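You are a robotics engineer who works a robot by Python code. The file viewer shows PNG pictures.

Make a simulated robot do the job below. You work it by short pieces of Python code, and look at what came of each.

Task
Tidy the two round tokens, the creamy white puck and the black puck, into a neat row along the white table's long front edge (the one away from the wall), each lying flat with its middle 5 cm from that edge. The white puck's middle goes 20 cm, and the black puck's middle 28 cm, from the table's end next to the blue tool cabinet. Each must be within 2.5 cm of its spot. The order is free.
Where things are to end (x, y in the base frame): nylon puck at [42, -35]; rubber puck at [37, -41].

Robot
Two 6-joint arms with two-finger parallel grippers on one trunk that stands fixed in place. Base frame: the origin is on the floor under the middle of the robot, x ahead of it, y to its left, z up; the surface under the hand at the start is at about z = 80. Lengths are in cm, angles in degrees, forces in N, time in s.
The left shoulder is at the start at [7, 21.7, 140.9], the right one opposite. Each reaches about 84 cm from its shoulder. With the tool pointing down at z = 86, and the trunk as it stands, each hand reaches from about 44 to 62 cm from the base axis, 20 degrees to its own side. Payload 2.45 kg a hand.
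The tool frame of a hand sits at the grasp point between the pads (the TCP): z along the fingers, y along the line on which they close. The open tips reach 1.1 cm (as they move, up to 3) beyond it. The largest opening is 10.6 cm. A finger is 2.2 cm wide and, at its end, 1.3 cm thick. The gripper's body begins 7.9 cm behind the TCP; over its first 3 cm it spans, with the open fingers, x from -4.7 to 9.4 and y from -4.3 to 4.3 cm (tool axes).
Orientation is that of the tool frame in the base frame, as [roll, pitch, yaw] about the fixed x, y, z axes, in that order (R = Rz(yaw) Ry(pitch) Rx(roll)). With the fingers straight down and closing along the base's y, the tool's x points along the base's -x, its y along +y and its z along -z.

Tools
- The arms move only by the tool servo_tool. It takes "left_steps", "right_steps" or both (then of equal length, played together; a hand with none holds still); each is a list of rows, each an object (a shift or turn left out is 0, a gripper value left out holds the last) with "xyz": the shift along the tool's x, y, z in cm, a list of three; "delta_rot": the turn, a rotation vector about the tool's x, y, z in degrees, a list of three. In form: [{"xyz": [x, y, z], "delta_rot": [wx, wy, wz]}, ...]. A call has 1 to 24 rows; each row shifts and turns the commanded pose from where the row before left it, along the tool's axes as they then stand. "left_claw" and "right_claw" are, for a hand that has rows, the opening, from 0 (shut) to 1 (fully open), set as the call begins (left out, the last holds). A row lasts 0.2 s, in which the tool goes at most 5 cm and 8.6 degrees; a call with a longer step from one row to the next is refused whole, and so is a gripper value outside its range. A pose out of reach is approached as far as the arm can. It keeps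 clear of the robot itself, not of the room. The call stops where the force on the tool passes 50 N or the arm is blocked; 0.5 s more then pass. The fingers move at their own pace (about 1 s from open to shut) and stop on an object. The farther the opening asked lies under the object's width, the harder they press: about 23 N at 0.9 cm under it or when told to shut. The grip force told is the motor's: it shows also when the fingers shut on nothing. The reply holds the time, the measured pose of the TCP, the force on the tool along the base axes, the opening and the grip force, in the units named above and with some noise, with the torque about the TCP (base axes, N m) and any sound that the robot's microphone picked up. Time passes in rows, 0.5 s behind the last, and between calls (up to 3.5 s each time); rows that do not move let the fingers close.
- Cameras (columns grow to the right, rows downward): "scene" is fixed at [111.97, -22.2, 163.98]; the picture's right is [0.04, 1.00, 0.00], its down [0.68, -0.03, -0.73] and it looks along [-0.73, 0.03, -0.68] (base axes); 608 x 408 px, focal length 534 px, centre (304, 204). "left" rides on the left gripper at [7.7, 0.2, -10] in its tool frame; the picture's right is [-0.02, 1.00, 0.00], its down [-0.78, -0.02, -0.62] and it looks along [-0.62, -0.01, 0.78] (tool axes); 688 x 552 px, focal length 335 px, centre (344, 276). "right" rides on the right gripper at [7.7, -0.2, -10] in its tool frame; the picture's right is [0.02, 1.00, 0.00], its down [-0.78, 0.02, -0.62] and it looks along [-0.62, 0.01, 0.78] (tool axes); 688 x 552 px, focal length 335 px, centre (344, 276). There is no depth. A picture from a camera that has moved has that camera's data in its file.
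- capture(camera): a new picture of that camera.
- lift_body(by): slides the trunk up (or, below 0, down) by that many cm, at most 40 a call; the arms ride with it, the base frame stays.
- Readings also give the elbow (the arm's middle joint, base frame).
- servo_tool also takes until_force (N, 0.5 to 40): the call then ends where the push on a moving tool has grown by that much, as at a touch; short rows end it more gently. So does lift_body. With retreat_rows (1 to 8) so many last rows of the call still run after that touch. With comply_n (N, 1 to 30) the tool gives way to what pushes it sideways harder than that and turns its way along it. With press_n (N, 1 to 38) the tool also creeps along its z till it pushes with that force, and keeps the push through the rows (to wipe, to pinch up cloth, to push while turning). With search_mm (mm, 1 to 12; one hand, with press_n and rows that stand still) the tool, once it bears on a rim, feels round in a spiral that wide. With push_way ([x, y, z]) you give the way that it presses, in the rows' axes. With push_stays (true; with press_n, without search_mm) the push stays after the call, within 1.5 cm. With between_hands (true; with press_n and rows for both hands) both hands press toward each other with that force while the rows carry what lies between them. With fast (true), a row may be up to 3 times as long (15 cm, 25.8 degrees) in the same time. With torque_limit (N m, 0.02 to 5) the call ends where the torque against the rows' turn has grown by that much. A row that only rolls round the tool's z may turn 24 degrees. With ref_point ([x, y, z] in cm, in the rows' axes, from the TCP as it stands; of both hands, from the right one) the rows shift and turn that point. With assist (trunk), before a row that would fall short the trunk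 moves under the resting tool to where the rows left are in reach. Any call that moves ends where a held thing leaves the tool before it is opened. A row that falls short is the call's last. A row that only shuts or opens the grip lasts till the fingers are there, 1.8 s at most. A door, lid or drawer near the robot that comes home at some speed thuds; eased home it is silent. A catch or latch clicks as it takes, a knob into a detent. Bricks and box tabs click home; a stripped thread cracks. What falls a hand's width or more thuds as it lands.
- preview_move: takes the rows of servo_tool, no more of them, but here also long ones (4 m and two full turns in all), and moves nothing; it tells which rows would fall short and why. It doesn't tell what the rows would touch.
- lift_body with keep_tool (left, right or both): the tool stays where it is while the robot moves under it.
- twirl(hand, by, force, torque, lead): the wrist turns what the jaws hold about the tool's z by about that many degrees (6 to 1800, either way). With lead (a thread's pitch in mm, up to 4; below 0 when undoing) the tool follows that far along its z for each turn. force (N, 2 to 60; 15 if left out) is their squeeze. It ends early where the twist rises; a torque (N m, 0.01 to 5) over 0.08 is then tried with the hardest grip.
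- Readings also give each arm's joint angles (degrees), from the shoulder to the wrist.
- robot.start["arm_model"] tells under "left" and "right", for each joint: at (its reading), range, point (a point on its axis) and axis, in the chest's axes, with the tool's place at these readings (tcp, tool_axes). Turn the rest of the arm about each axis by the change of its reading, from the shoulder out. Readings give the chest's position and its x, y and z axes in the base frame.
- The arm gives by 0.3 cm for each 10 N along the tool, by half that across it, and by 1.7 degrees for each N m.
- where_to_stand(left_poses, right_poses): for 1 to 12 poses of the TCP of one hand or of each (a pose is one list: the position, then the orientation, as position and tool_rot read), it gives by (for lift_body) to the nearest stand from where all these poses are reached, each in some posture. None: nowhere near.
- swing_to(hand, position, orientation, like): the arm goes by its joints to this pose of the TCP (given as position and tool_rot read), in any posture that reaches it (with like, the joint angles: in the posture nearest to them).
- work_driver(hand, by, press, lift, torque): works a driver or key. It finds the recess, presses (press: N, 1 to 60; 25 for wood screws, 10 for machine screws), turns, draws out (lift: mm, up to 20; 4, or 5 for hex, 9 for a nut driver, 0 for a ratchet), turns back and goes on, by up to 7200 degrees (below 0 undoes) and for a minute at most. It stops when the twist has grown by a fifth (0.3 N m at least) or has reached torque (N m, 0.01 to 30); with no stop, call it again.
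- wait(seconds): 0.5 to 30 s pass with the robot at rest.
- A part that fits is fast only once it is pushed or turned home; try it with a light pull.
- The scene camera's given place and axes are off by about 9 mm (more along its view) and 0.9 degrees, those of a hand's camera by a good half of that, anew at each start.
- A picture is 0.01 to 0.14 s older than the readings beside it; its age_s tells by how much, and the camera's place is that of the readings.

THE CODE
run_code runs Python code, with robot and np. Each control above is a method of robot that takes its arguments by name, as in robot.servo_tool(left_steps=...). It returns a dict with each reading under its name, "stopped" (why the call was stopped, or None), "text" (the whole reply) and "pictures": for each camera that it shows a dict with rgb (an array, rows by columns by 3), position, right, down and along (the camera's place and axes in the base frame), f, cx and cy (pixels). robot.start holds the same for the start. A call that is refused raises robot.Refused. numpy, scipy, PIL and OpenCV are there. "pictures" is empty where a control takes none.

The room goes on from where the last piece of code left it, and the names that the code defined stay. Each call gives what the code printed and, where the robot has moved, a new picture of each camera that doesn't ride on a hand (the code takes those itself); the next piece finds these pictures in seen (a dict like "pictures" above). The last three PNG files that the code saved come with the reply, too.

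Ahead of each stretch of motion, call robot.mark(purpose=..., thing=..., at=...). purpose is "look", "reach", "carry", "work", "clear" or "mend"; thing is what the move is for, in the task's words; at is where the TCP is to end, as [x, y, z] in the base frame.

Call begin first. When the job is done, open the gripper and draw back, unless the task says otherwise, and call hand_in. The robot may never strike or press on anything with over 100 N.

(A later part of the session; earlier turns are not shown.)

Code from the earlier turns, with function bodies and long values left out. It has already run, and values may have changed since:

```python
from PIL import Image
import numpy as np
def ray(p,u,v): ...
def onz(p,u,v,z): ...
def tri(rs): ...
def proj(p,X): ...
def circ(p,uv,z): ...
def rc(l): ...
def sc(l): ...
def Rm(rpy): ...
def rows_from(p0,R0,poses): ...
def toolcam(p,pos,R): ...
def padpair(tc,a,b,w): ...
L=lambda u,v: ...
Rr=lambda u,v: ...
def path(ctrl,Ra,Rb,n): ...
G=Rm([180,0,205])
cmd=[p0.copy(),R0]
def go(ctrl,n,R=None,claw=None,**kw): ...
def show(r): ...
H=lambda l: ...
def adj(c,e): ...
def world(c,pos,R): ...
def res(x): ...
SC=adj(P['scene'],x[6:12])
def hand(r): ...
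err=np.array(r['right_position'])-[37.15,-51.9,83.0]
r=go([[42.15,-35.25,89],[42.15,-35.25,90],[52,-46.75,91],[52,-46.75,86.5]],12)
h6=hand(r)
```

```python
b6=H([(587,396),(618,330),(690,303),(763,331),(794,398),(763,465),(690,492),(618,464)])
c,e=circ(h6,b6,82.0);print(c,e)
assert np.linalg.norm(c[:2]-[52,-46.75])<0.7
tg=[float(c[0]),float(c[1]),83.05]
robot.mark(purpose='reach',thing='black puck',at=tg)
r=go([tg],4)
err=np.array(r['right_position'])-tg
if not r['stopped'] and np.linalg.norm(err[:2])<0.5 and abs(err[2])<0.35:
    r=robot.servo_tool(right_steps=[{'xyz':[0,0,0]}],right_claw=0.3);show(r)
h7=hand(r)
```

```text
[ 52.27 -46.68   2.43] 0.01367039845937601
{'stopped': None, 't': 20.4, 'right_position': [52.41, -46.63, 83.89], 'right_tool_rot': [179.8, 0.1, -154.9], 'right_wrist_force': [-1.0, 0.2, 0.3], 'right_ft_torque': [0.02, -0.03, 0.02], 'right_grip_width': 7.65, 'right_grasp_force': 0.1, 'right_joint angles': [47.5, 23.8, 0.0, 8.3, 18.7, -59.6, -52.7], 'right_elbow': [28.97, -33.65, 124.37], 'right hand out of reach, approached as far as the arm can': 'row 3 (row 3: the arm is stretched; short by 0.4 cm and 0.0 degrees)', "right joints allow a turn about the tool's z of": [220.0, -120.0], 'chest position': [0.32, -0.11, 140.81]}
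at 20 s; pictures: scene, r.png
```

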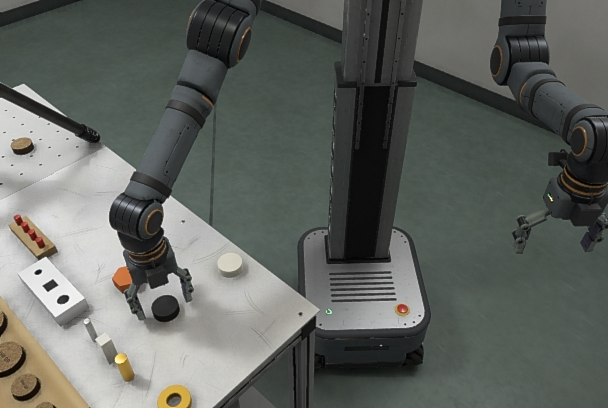

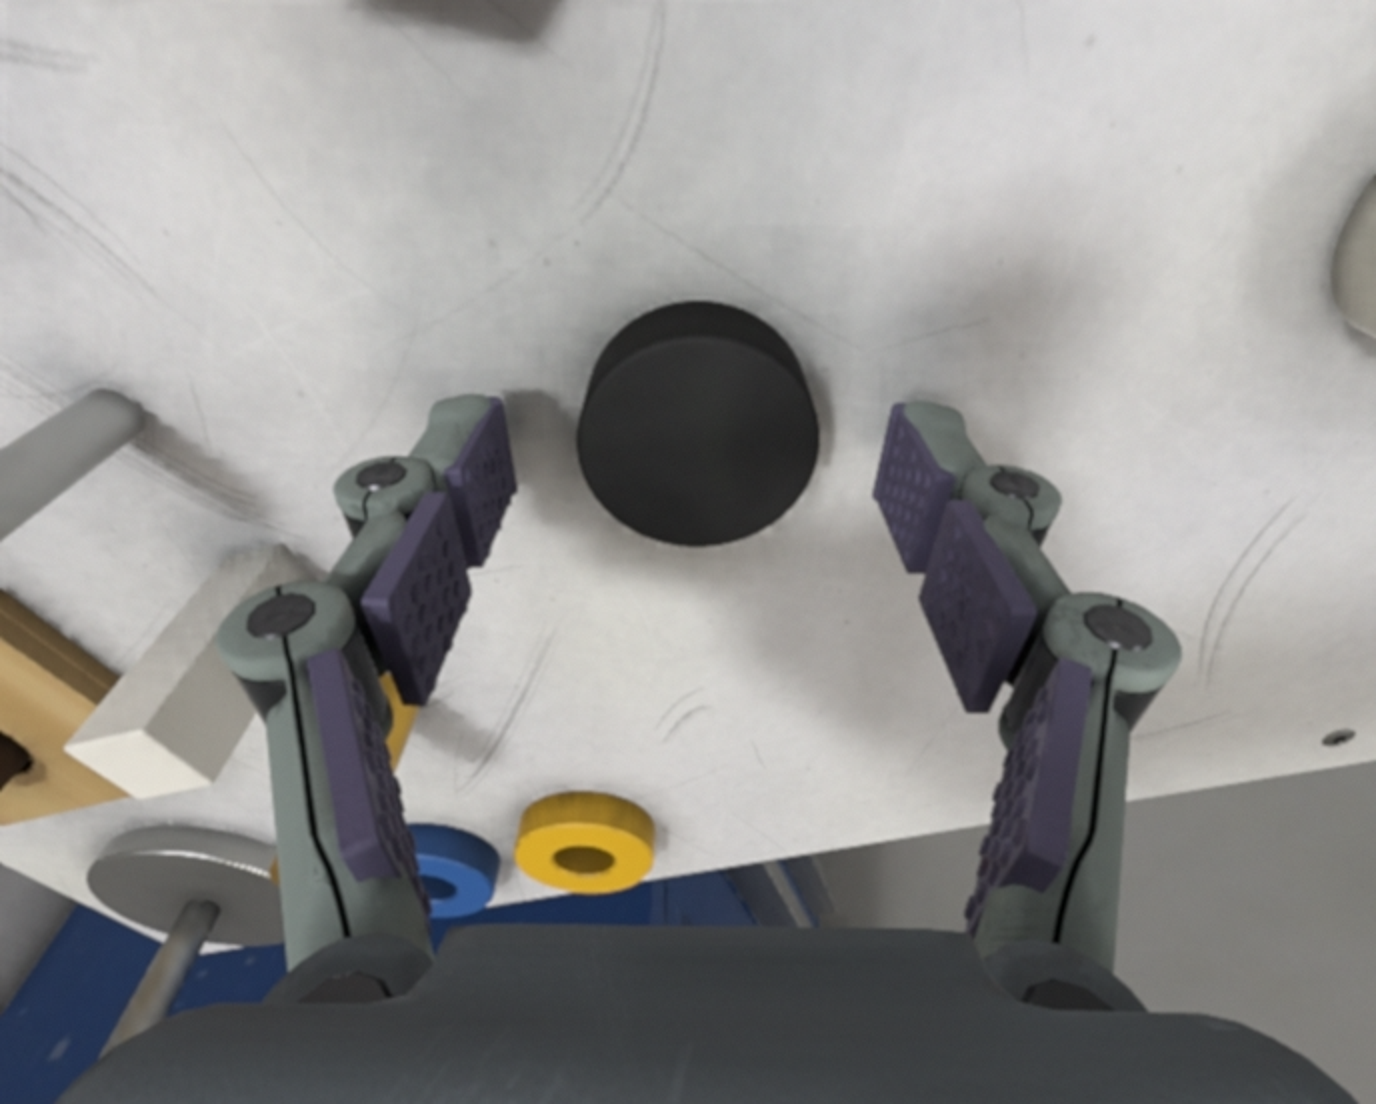

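```python
print(r['text'][-700:])
robot.mark(purpose='reach',thing='black puck',at=[52.4,-46.65,83.1])
r=robot.lift_body(by=-0.8);show(r)
print(robot.preview_move(right_steps=[{'xyz':[0,0,0]}])['text'])
```

```text
0.1, -104.0, -0.1]
left_elbow: [20.91, 21.67, 114.54]
right_position: [52.41, -46.63, 83.89]
right_tool_rot: [179.8, 0.1, -154.9]
right_wrist_force: [-1.0, 0.2, 0.3]
right_ft_torque: [0.02, -0.03, 0.02]
right_grip_width: 7.65
right_grasp_force: 0.1
right_joint angles: [47.5, 23.8, 0.0, 8.3, 18.7, -59.6, -52.7]
right_elbow: [28.97, -33.65, 124.37]
right hand out of reach, approached as far as the arm can: row 3 (row 3: the arm is stretched; short by 0.4 cm and 0.0 degrees)
right joints allow a turn about the tool's z of: [220.0, -120.0]
trunk travel left (down, up): [-88.2, 5.8]
chest position: [0.32, -0.11, 140.81]
chest axes: [[1.0, 0.0, -0.0033], [0.0, 1.0, 0.0009], [0.0033, -0.0009, 1.0]]
{'stopped': None, 't': 21.5, 'right_position': [52.43, -46.76, 83.15], 'right_tool_rot': [179.9, 0.2, -155.0], 'right_wrist_force': [0.5, -0.4, 0.3], 'right_ft_torque': [0.0, 0.0, -0.02], 'right_grip_width': 7.65, 'right_grasp_force': 0.0, 'right_joint angles': [46.7, 23.8, 0.0, 9.3, 18.9, -59.7, -52.5], 'right_elbow': [28.66, -33.91, 123.74], 'chest position': [0.58, -0.05, 140.05]}
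every row is in reach
at 21 s; pictures: scene
```

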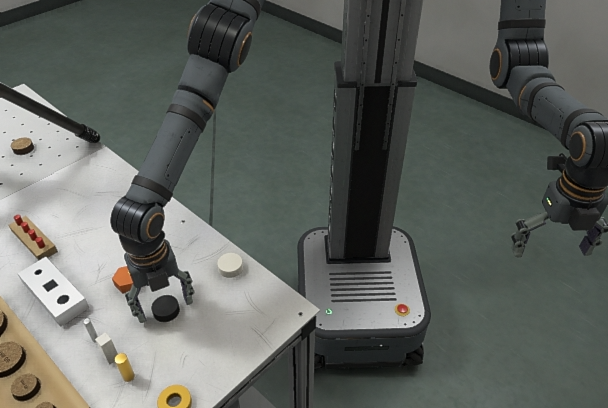

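```python
r=robot.servo_tool(right_steps=[{'xyz':[0,0,0]}],right_claw=0.3);show(r)
h8=hand(r)
cmd[0]=np.array(r['right_position']);zg=cmd[0][2]
ctrl=[[cmd[0][0],cmd[0][1],86.5],[36.55,-40.9,86.5],[36.55,-40.9,zg-0.03]]
print(robot.preview_move(right_steps=rows_from(cmd[0],G,path([cmd[0]]+ctrl,G,G,16)))['text'])
```

```text
{'stopped': None, 't': 22.4, 'right_position': [52.42, -46.78, 83.19], 'right_tool_rot': [179.8, 0.1, -155.0], 'right_wrist_force': [0.8, -0.9, 1.9], 'right_mean force': [-0.14, -0.25, 0.43], 'right_ft_torque': [0.01, 0.02, 0.03], 'right_grip_width': 4.95, 'right_grasp_force': 22.5, 'right_joint angles': [46.3, 23.8, 0.0, 10.1, 19.0, -60.2, -52.4], 'right_elbow': [28.72, -33.64, 123.37], "right joints allow a turn about the tool's z of": [220.0, -120.0], 'chest position': [0.56, -0.06, 140.05]}
every row is in reach
at 22 s; pictures: scene, r.png
```

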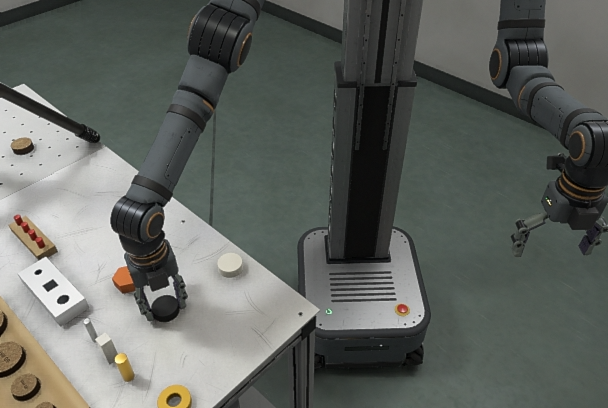

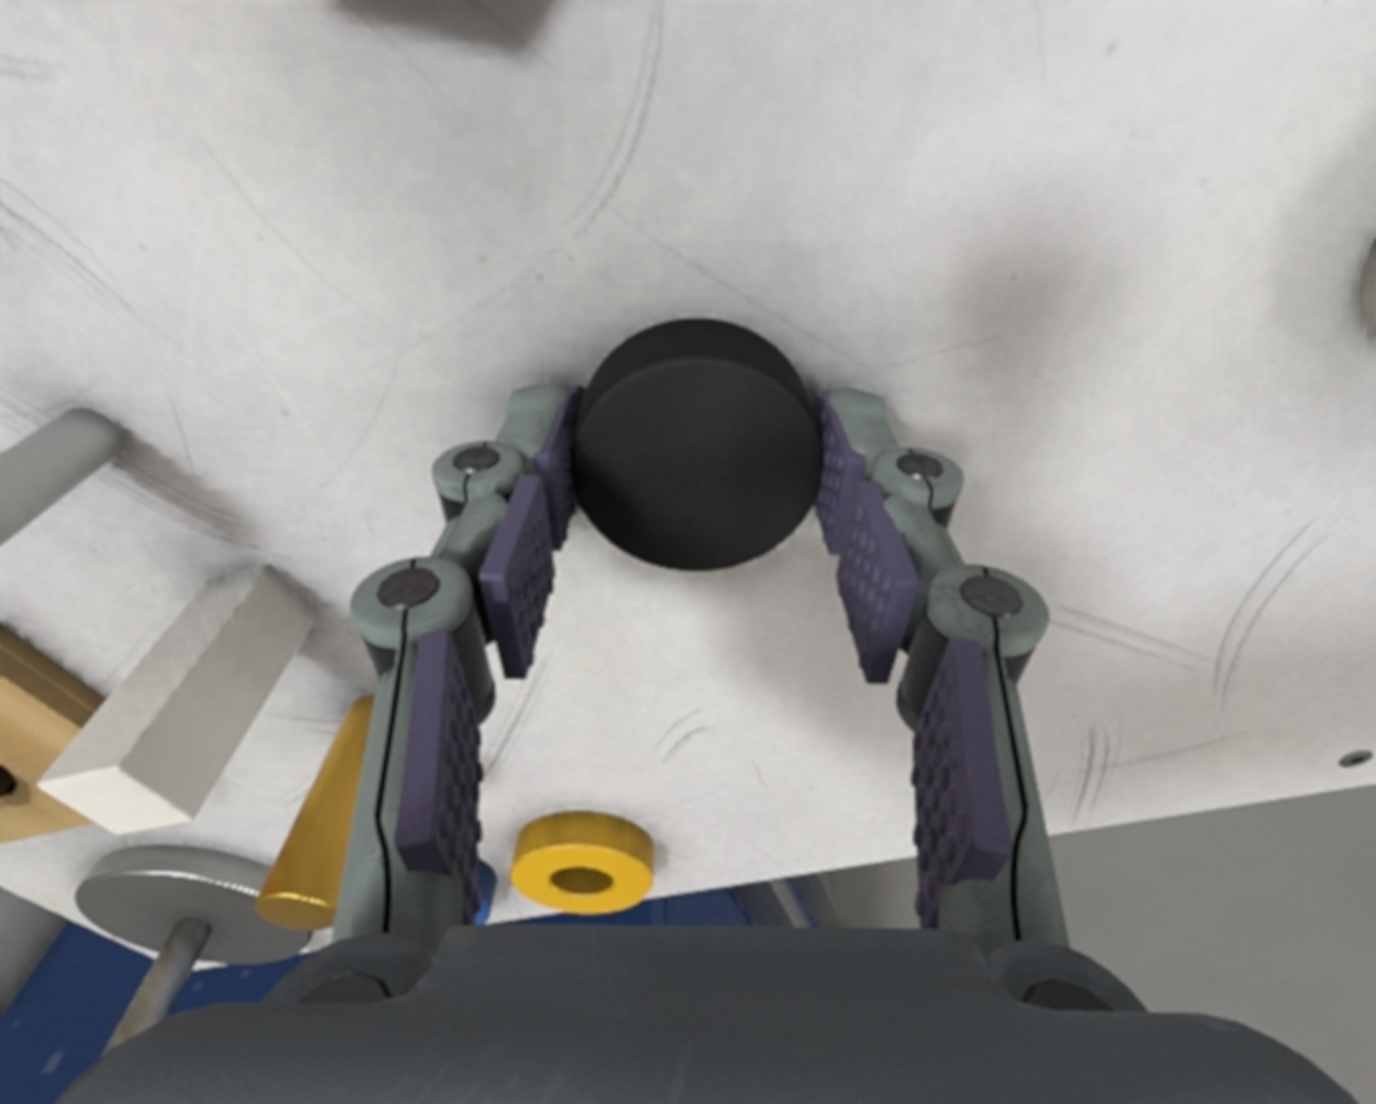

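```python
robot.mark(purpose='carry',thing='black puck',at=[36.55,-40.9,83.1])
r=go([[51.6,-47.6,86.8],[36.0,-43.6,86.8],[36.55,-40.9,83.12]],16)
h9=hand(r)
```

```text
{'stopped': None, 't': 26.1, 'right_position': [36.29, -40.81, 83.21], 'right_tool_rot': [179.8, 0.1, -155.0], 'right_wrist_force': [0.6, 0.4, -0.9], 'right_ft_torque': [0.02, -0.01, 0.01], 'right_grip_width': 4.95, 'right_grasp_force': 23.0, 'right_joint angles': [-10.4, 33.2, 0.0, 86.2, 33.9, -76.3, -27.2], 'right_elbow': [5.31, -38.18, 115.14], "right joints allow a turn about the tool's z of": [200.0, -140.0], 'chest position': [0.4, -0.11, 140.14]}
at 26 s; pictures: scene, r.png
```

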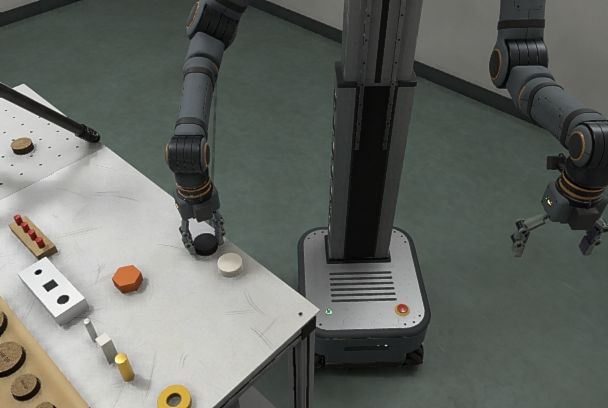

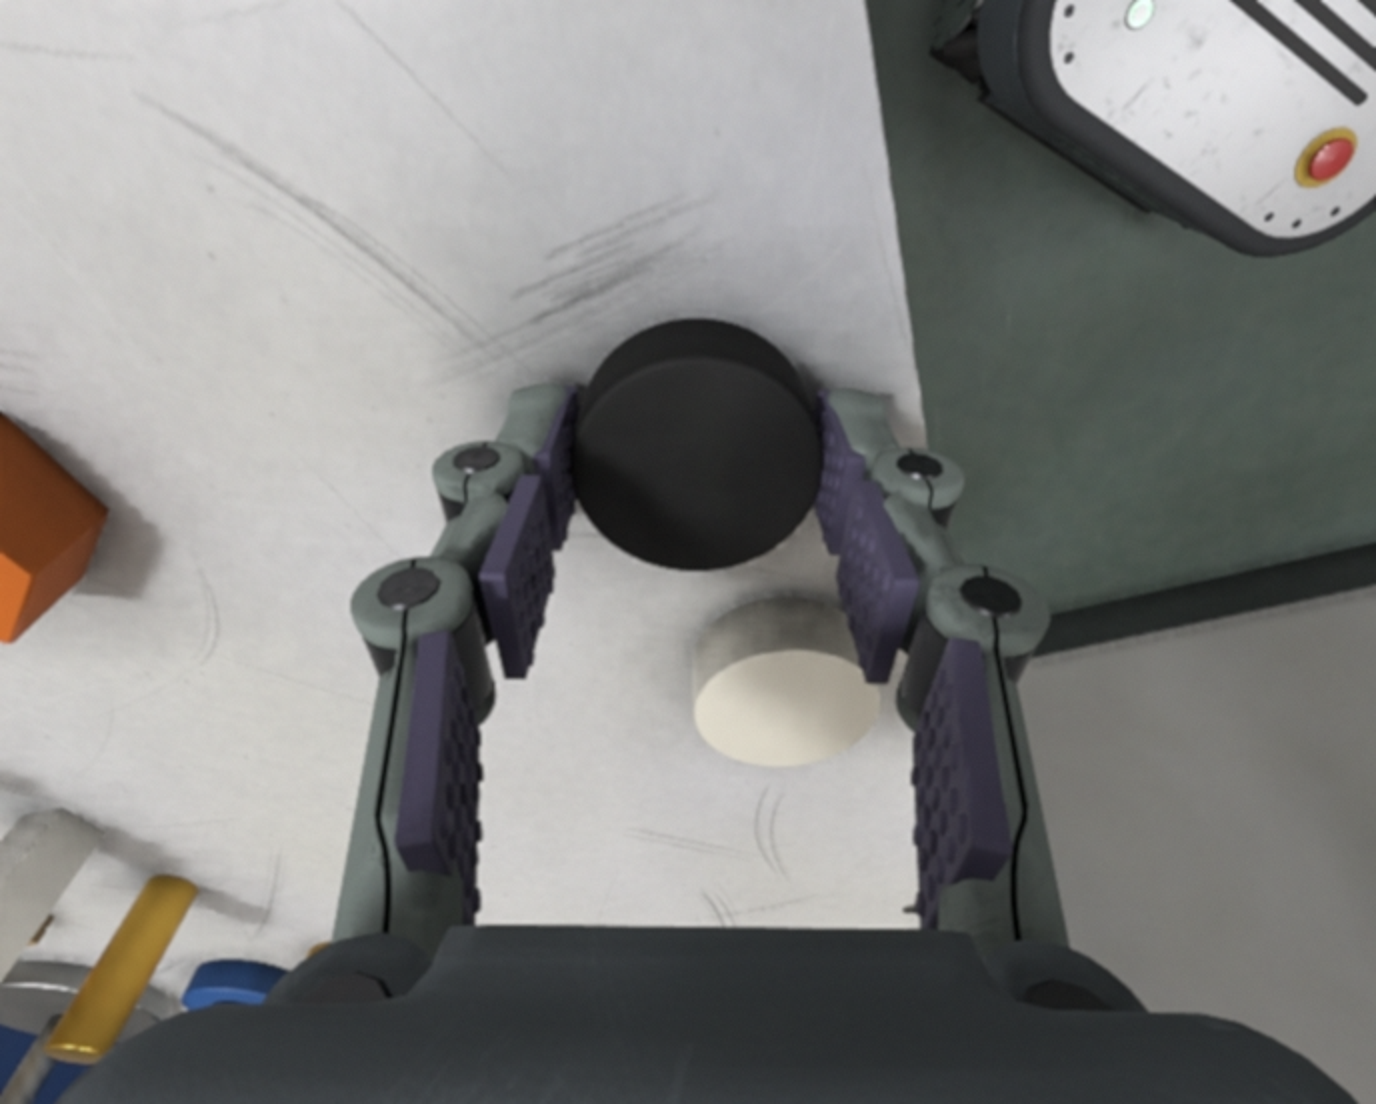

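```python
robot.mark(purpose='clear',thing='black puck',at=[36.3,-42.5,97])
r=robot.servo_tool(right_steps=[{'xyz':[0,0,0]}],right_claw=0.8);show(r)
assert r['right_grip_width']>7
r=go([[36.55,-40.9,91],[36.4,-42.5,97]],8)
h10=hand(r)
s=robot.capture(camera='scene')['pictures']['scene']
Image.fromarray(s['rgb']).crop((0,180,340,408)).resize((1700,1140),Image.BICUBIC).save('s.png')
```

```text
{'stopped': None, 't': 26.8, 'right_position': [36.29, -40.77, 83.19], 'right_tool_rot': [179.7, 0.1, -155.0], 'right_wrist_force': [-0.1, 0.4, -0.7], 'right_mean force': [0.32, 0.18, 0.12], 'right_ft_torque': [-0.01, -0.01, 0.06], 'right_grip_width': 8.44, 'right_grasp_force': 0.0, 'right_joint angles': [-10.3, 33.1, 0.0, 86.1, 33.8, -76.3, -27.3], 'right_elbow': [5.61, -37.9, 114.97], "right joints allow a turn about the tool's z of": [200.0, -140.0], 'chest position': [0.38, -0.11, 140.14]}
{'stopped': None, 't': 29.0, 'right_position': [36.31, -42.31, 96.88], 'right_tool_rot': [179.9, 0.1, -155.0], 'right_wrist_force': [0.0, 0.4, -0.3], 'right_ft_torque': [0.0, -0.03, 0.01], 'right_grip_width': 8.44, 'right_grasp_force': 0.0, 'right_joint angles': [-20.5, 64.4, 0.0, 107.8, 59.8, -77.7, -8.6], 'right_elbow': [5.22, -48.65, 127.06], "right joints allow a turn about the tool's z of": [180.0, -160.0], 'chest position': [0.38, -0.15, 140.14]}
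at 29 s; pictures: scene, r.png, s.png
```

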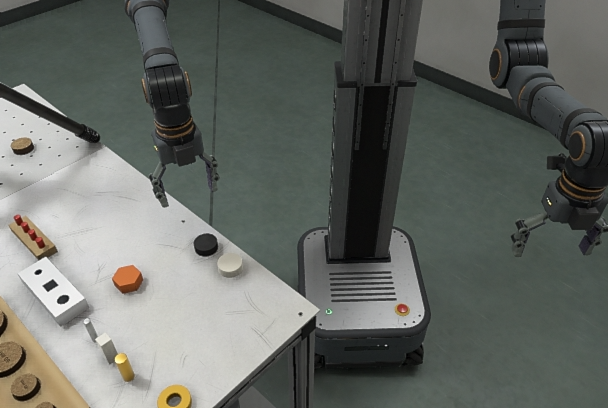

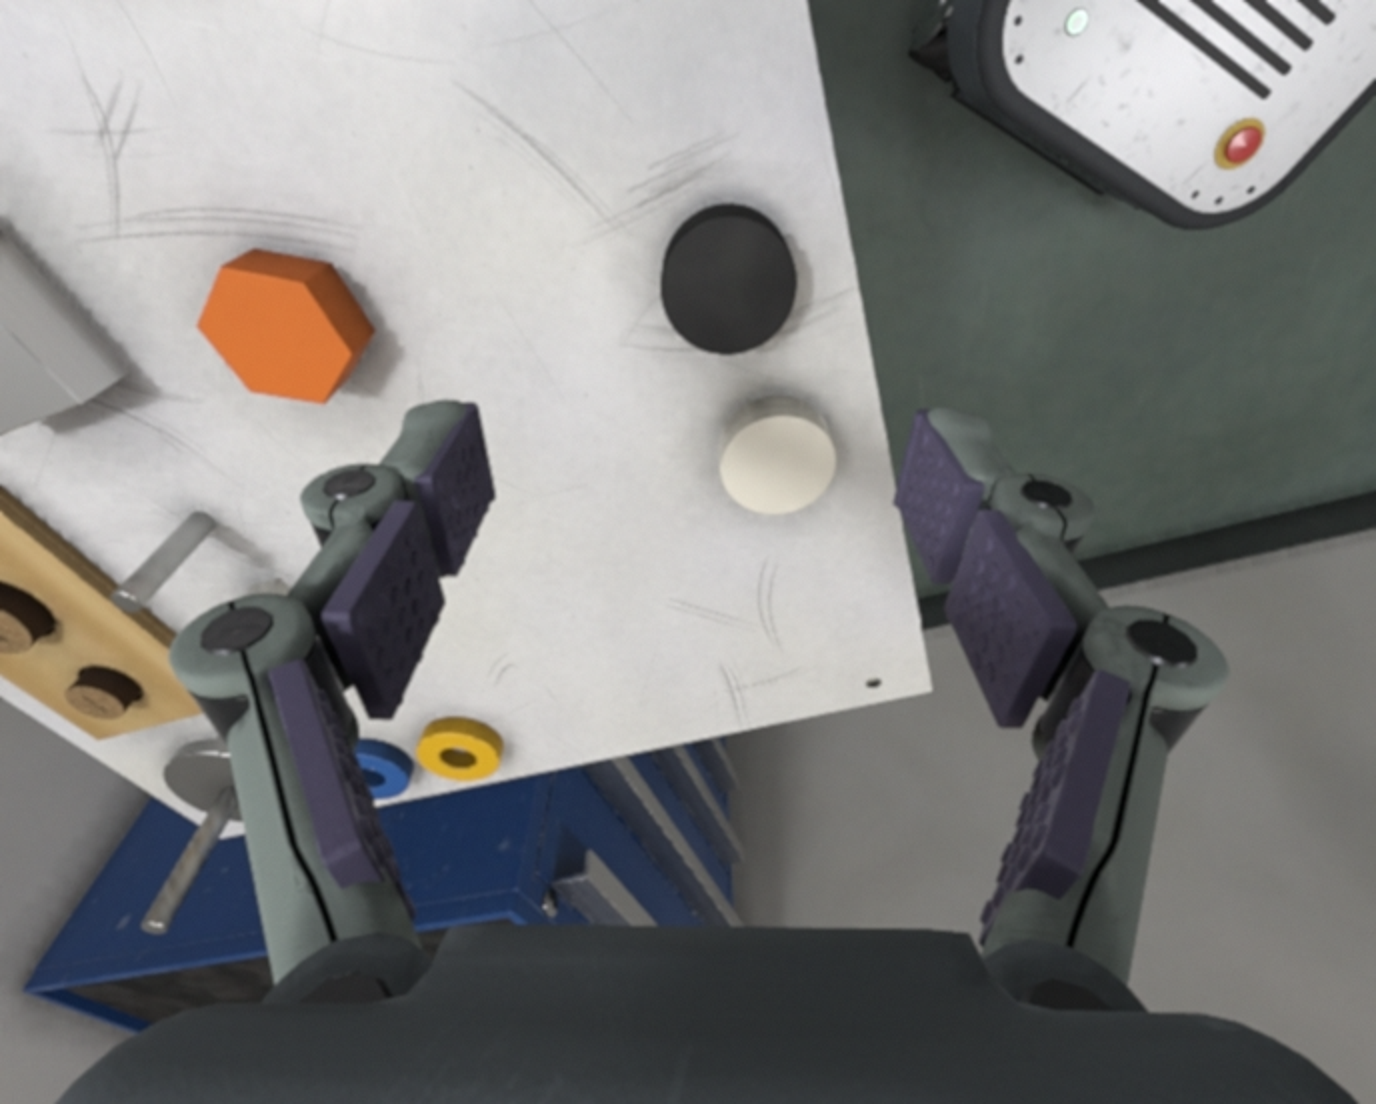

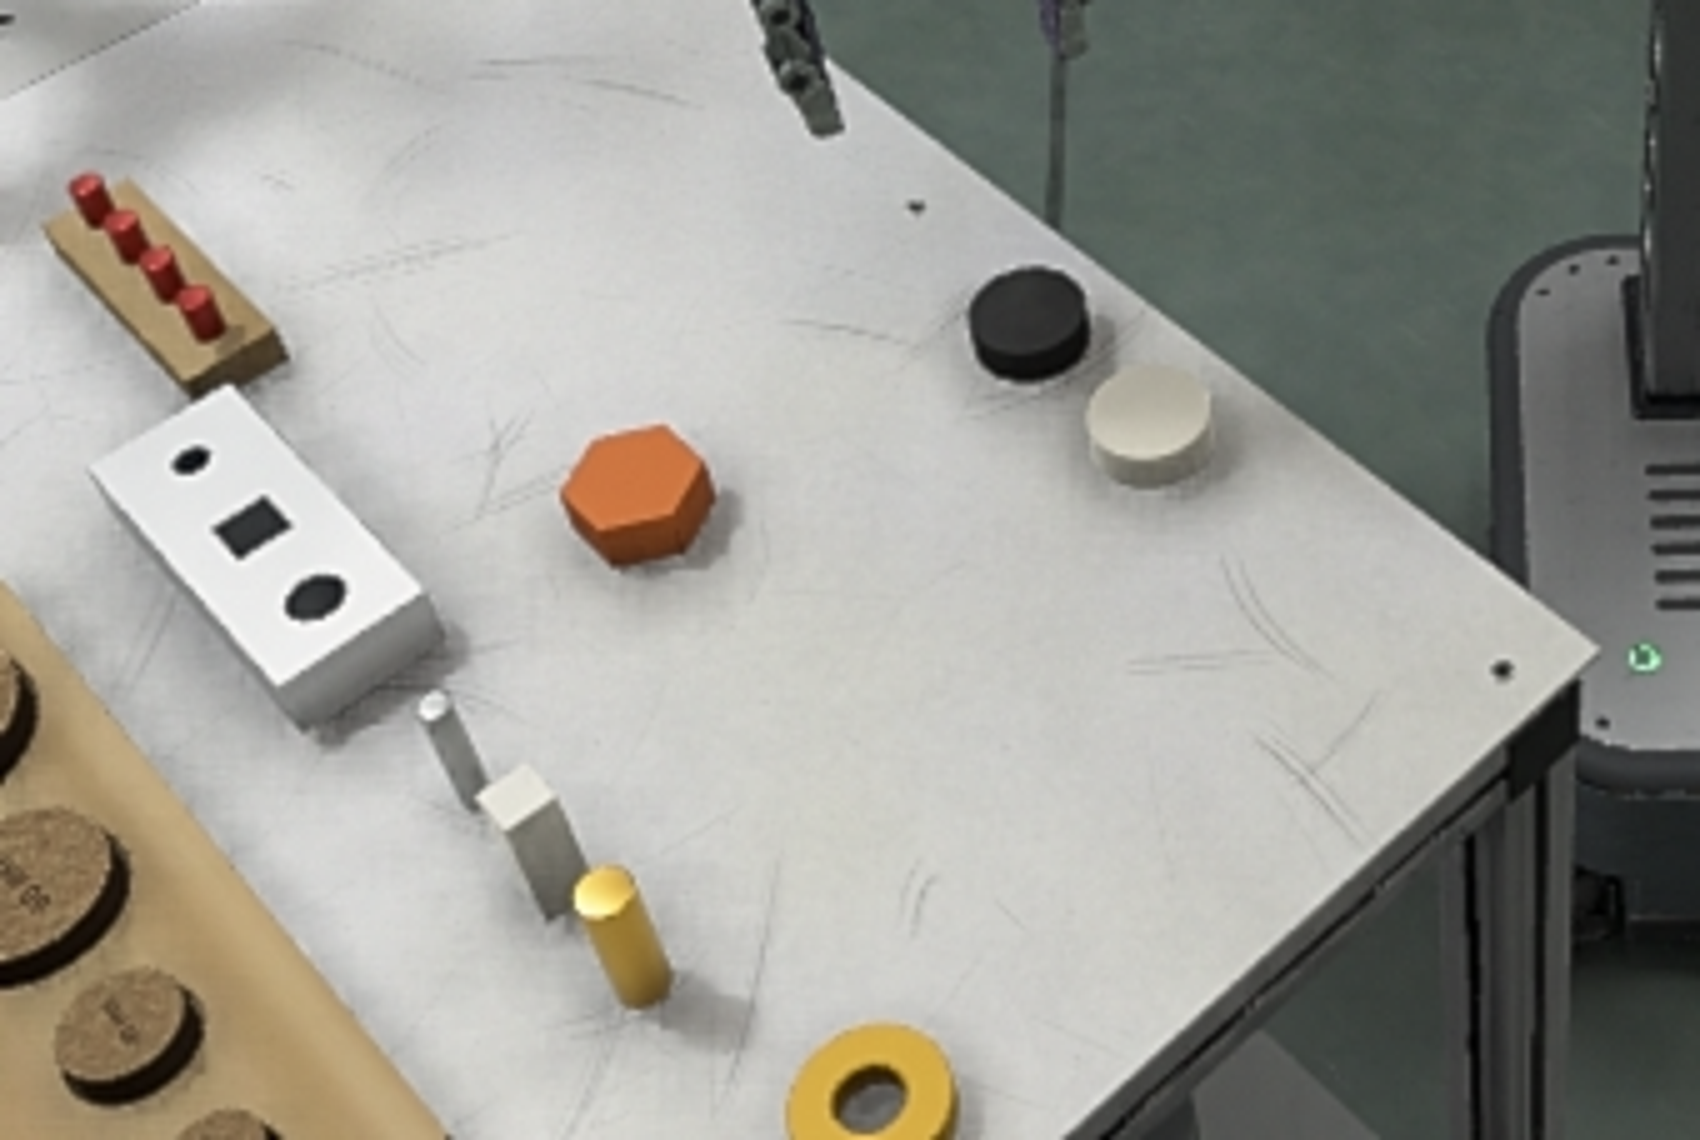

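```python
bf=circ(h10,H([(661,285),(683,234),(730,215),(778,234),(796,280),(775,332),(725,353),(680,333)]),81.8)[0]
wf=circ(h10,H([(720,467),(738,430),(778,416),(818,428),(835,462),(816,499),(773,514),(735,500)]),81.8)[0]
for nm,cam,co,e,W,B in [('hand',h10,(932/2,690/2),(807/2,0),wf[:2],bf[:2]),('scene',SC,(1600/5,180+650/5),(835/5,180+62/5),onz(SC,1149/5,180+411/5,81.9)[:2],onz(SC,1028/5,180+311/5,81.9)[:2])]:
    co=onz(cam,*co,80.05)[:2];u=onz(cam,*e,80.05)[:2]-co;u/=np.linalg.norm(u);nn=np.array([-u[1],u[0]])
    for k,X in [('white',W),('black',B)]: print(nm,k,X,'from end %.1f, from front %.1f'%((X-co)@u,(X-co)@nn))
```

```text
hand white [ 42.29 -35.36] from end 19.7, from front 4.9
hand black [ 36.51 -40.84] from end 27.6, from front 4.7
scene white [ 41.91 -35.46] from end 20.0, from front 4.8
scene black [ 36.34 -40.85] from end 27.7, from front 4.7
at 29 s; pictures: none, as the robot has not moved
```

Request:
hand_in()

```text
Handed in.
```

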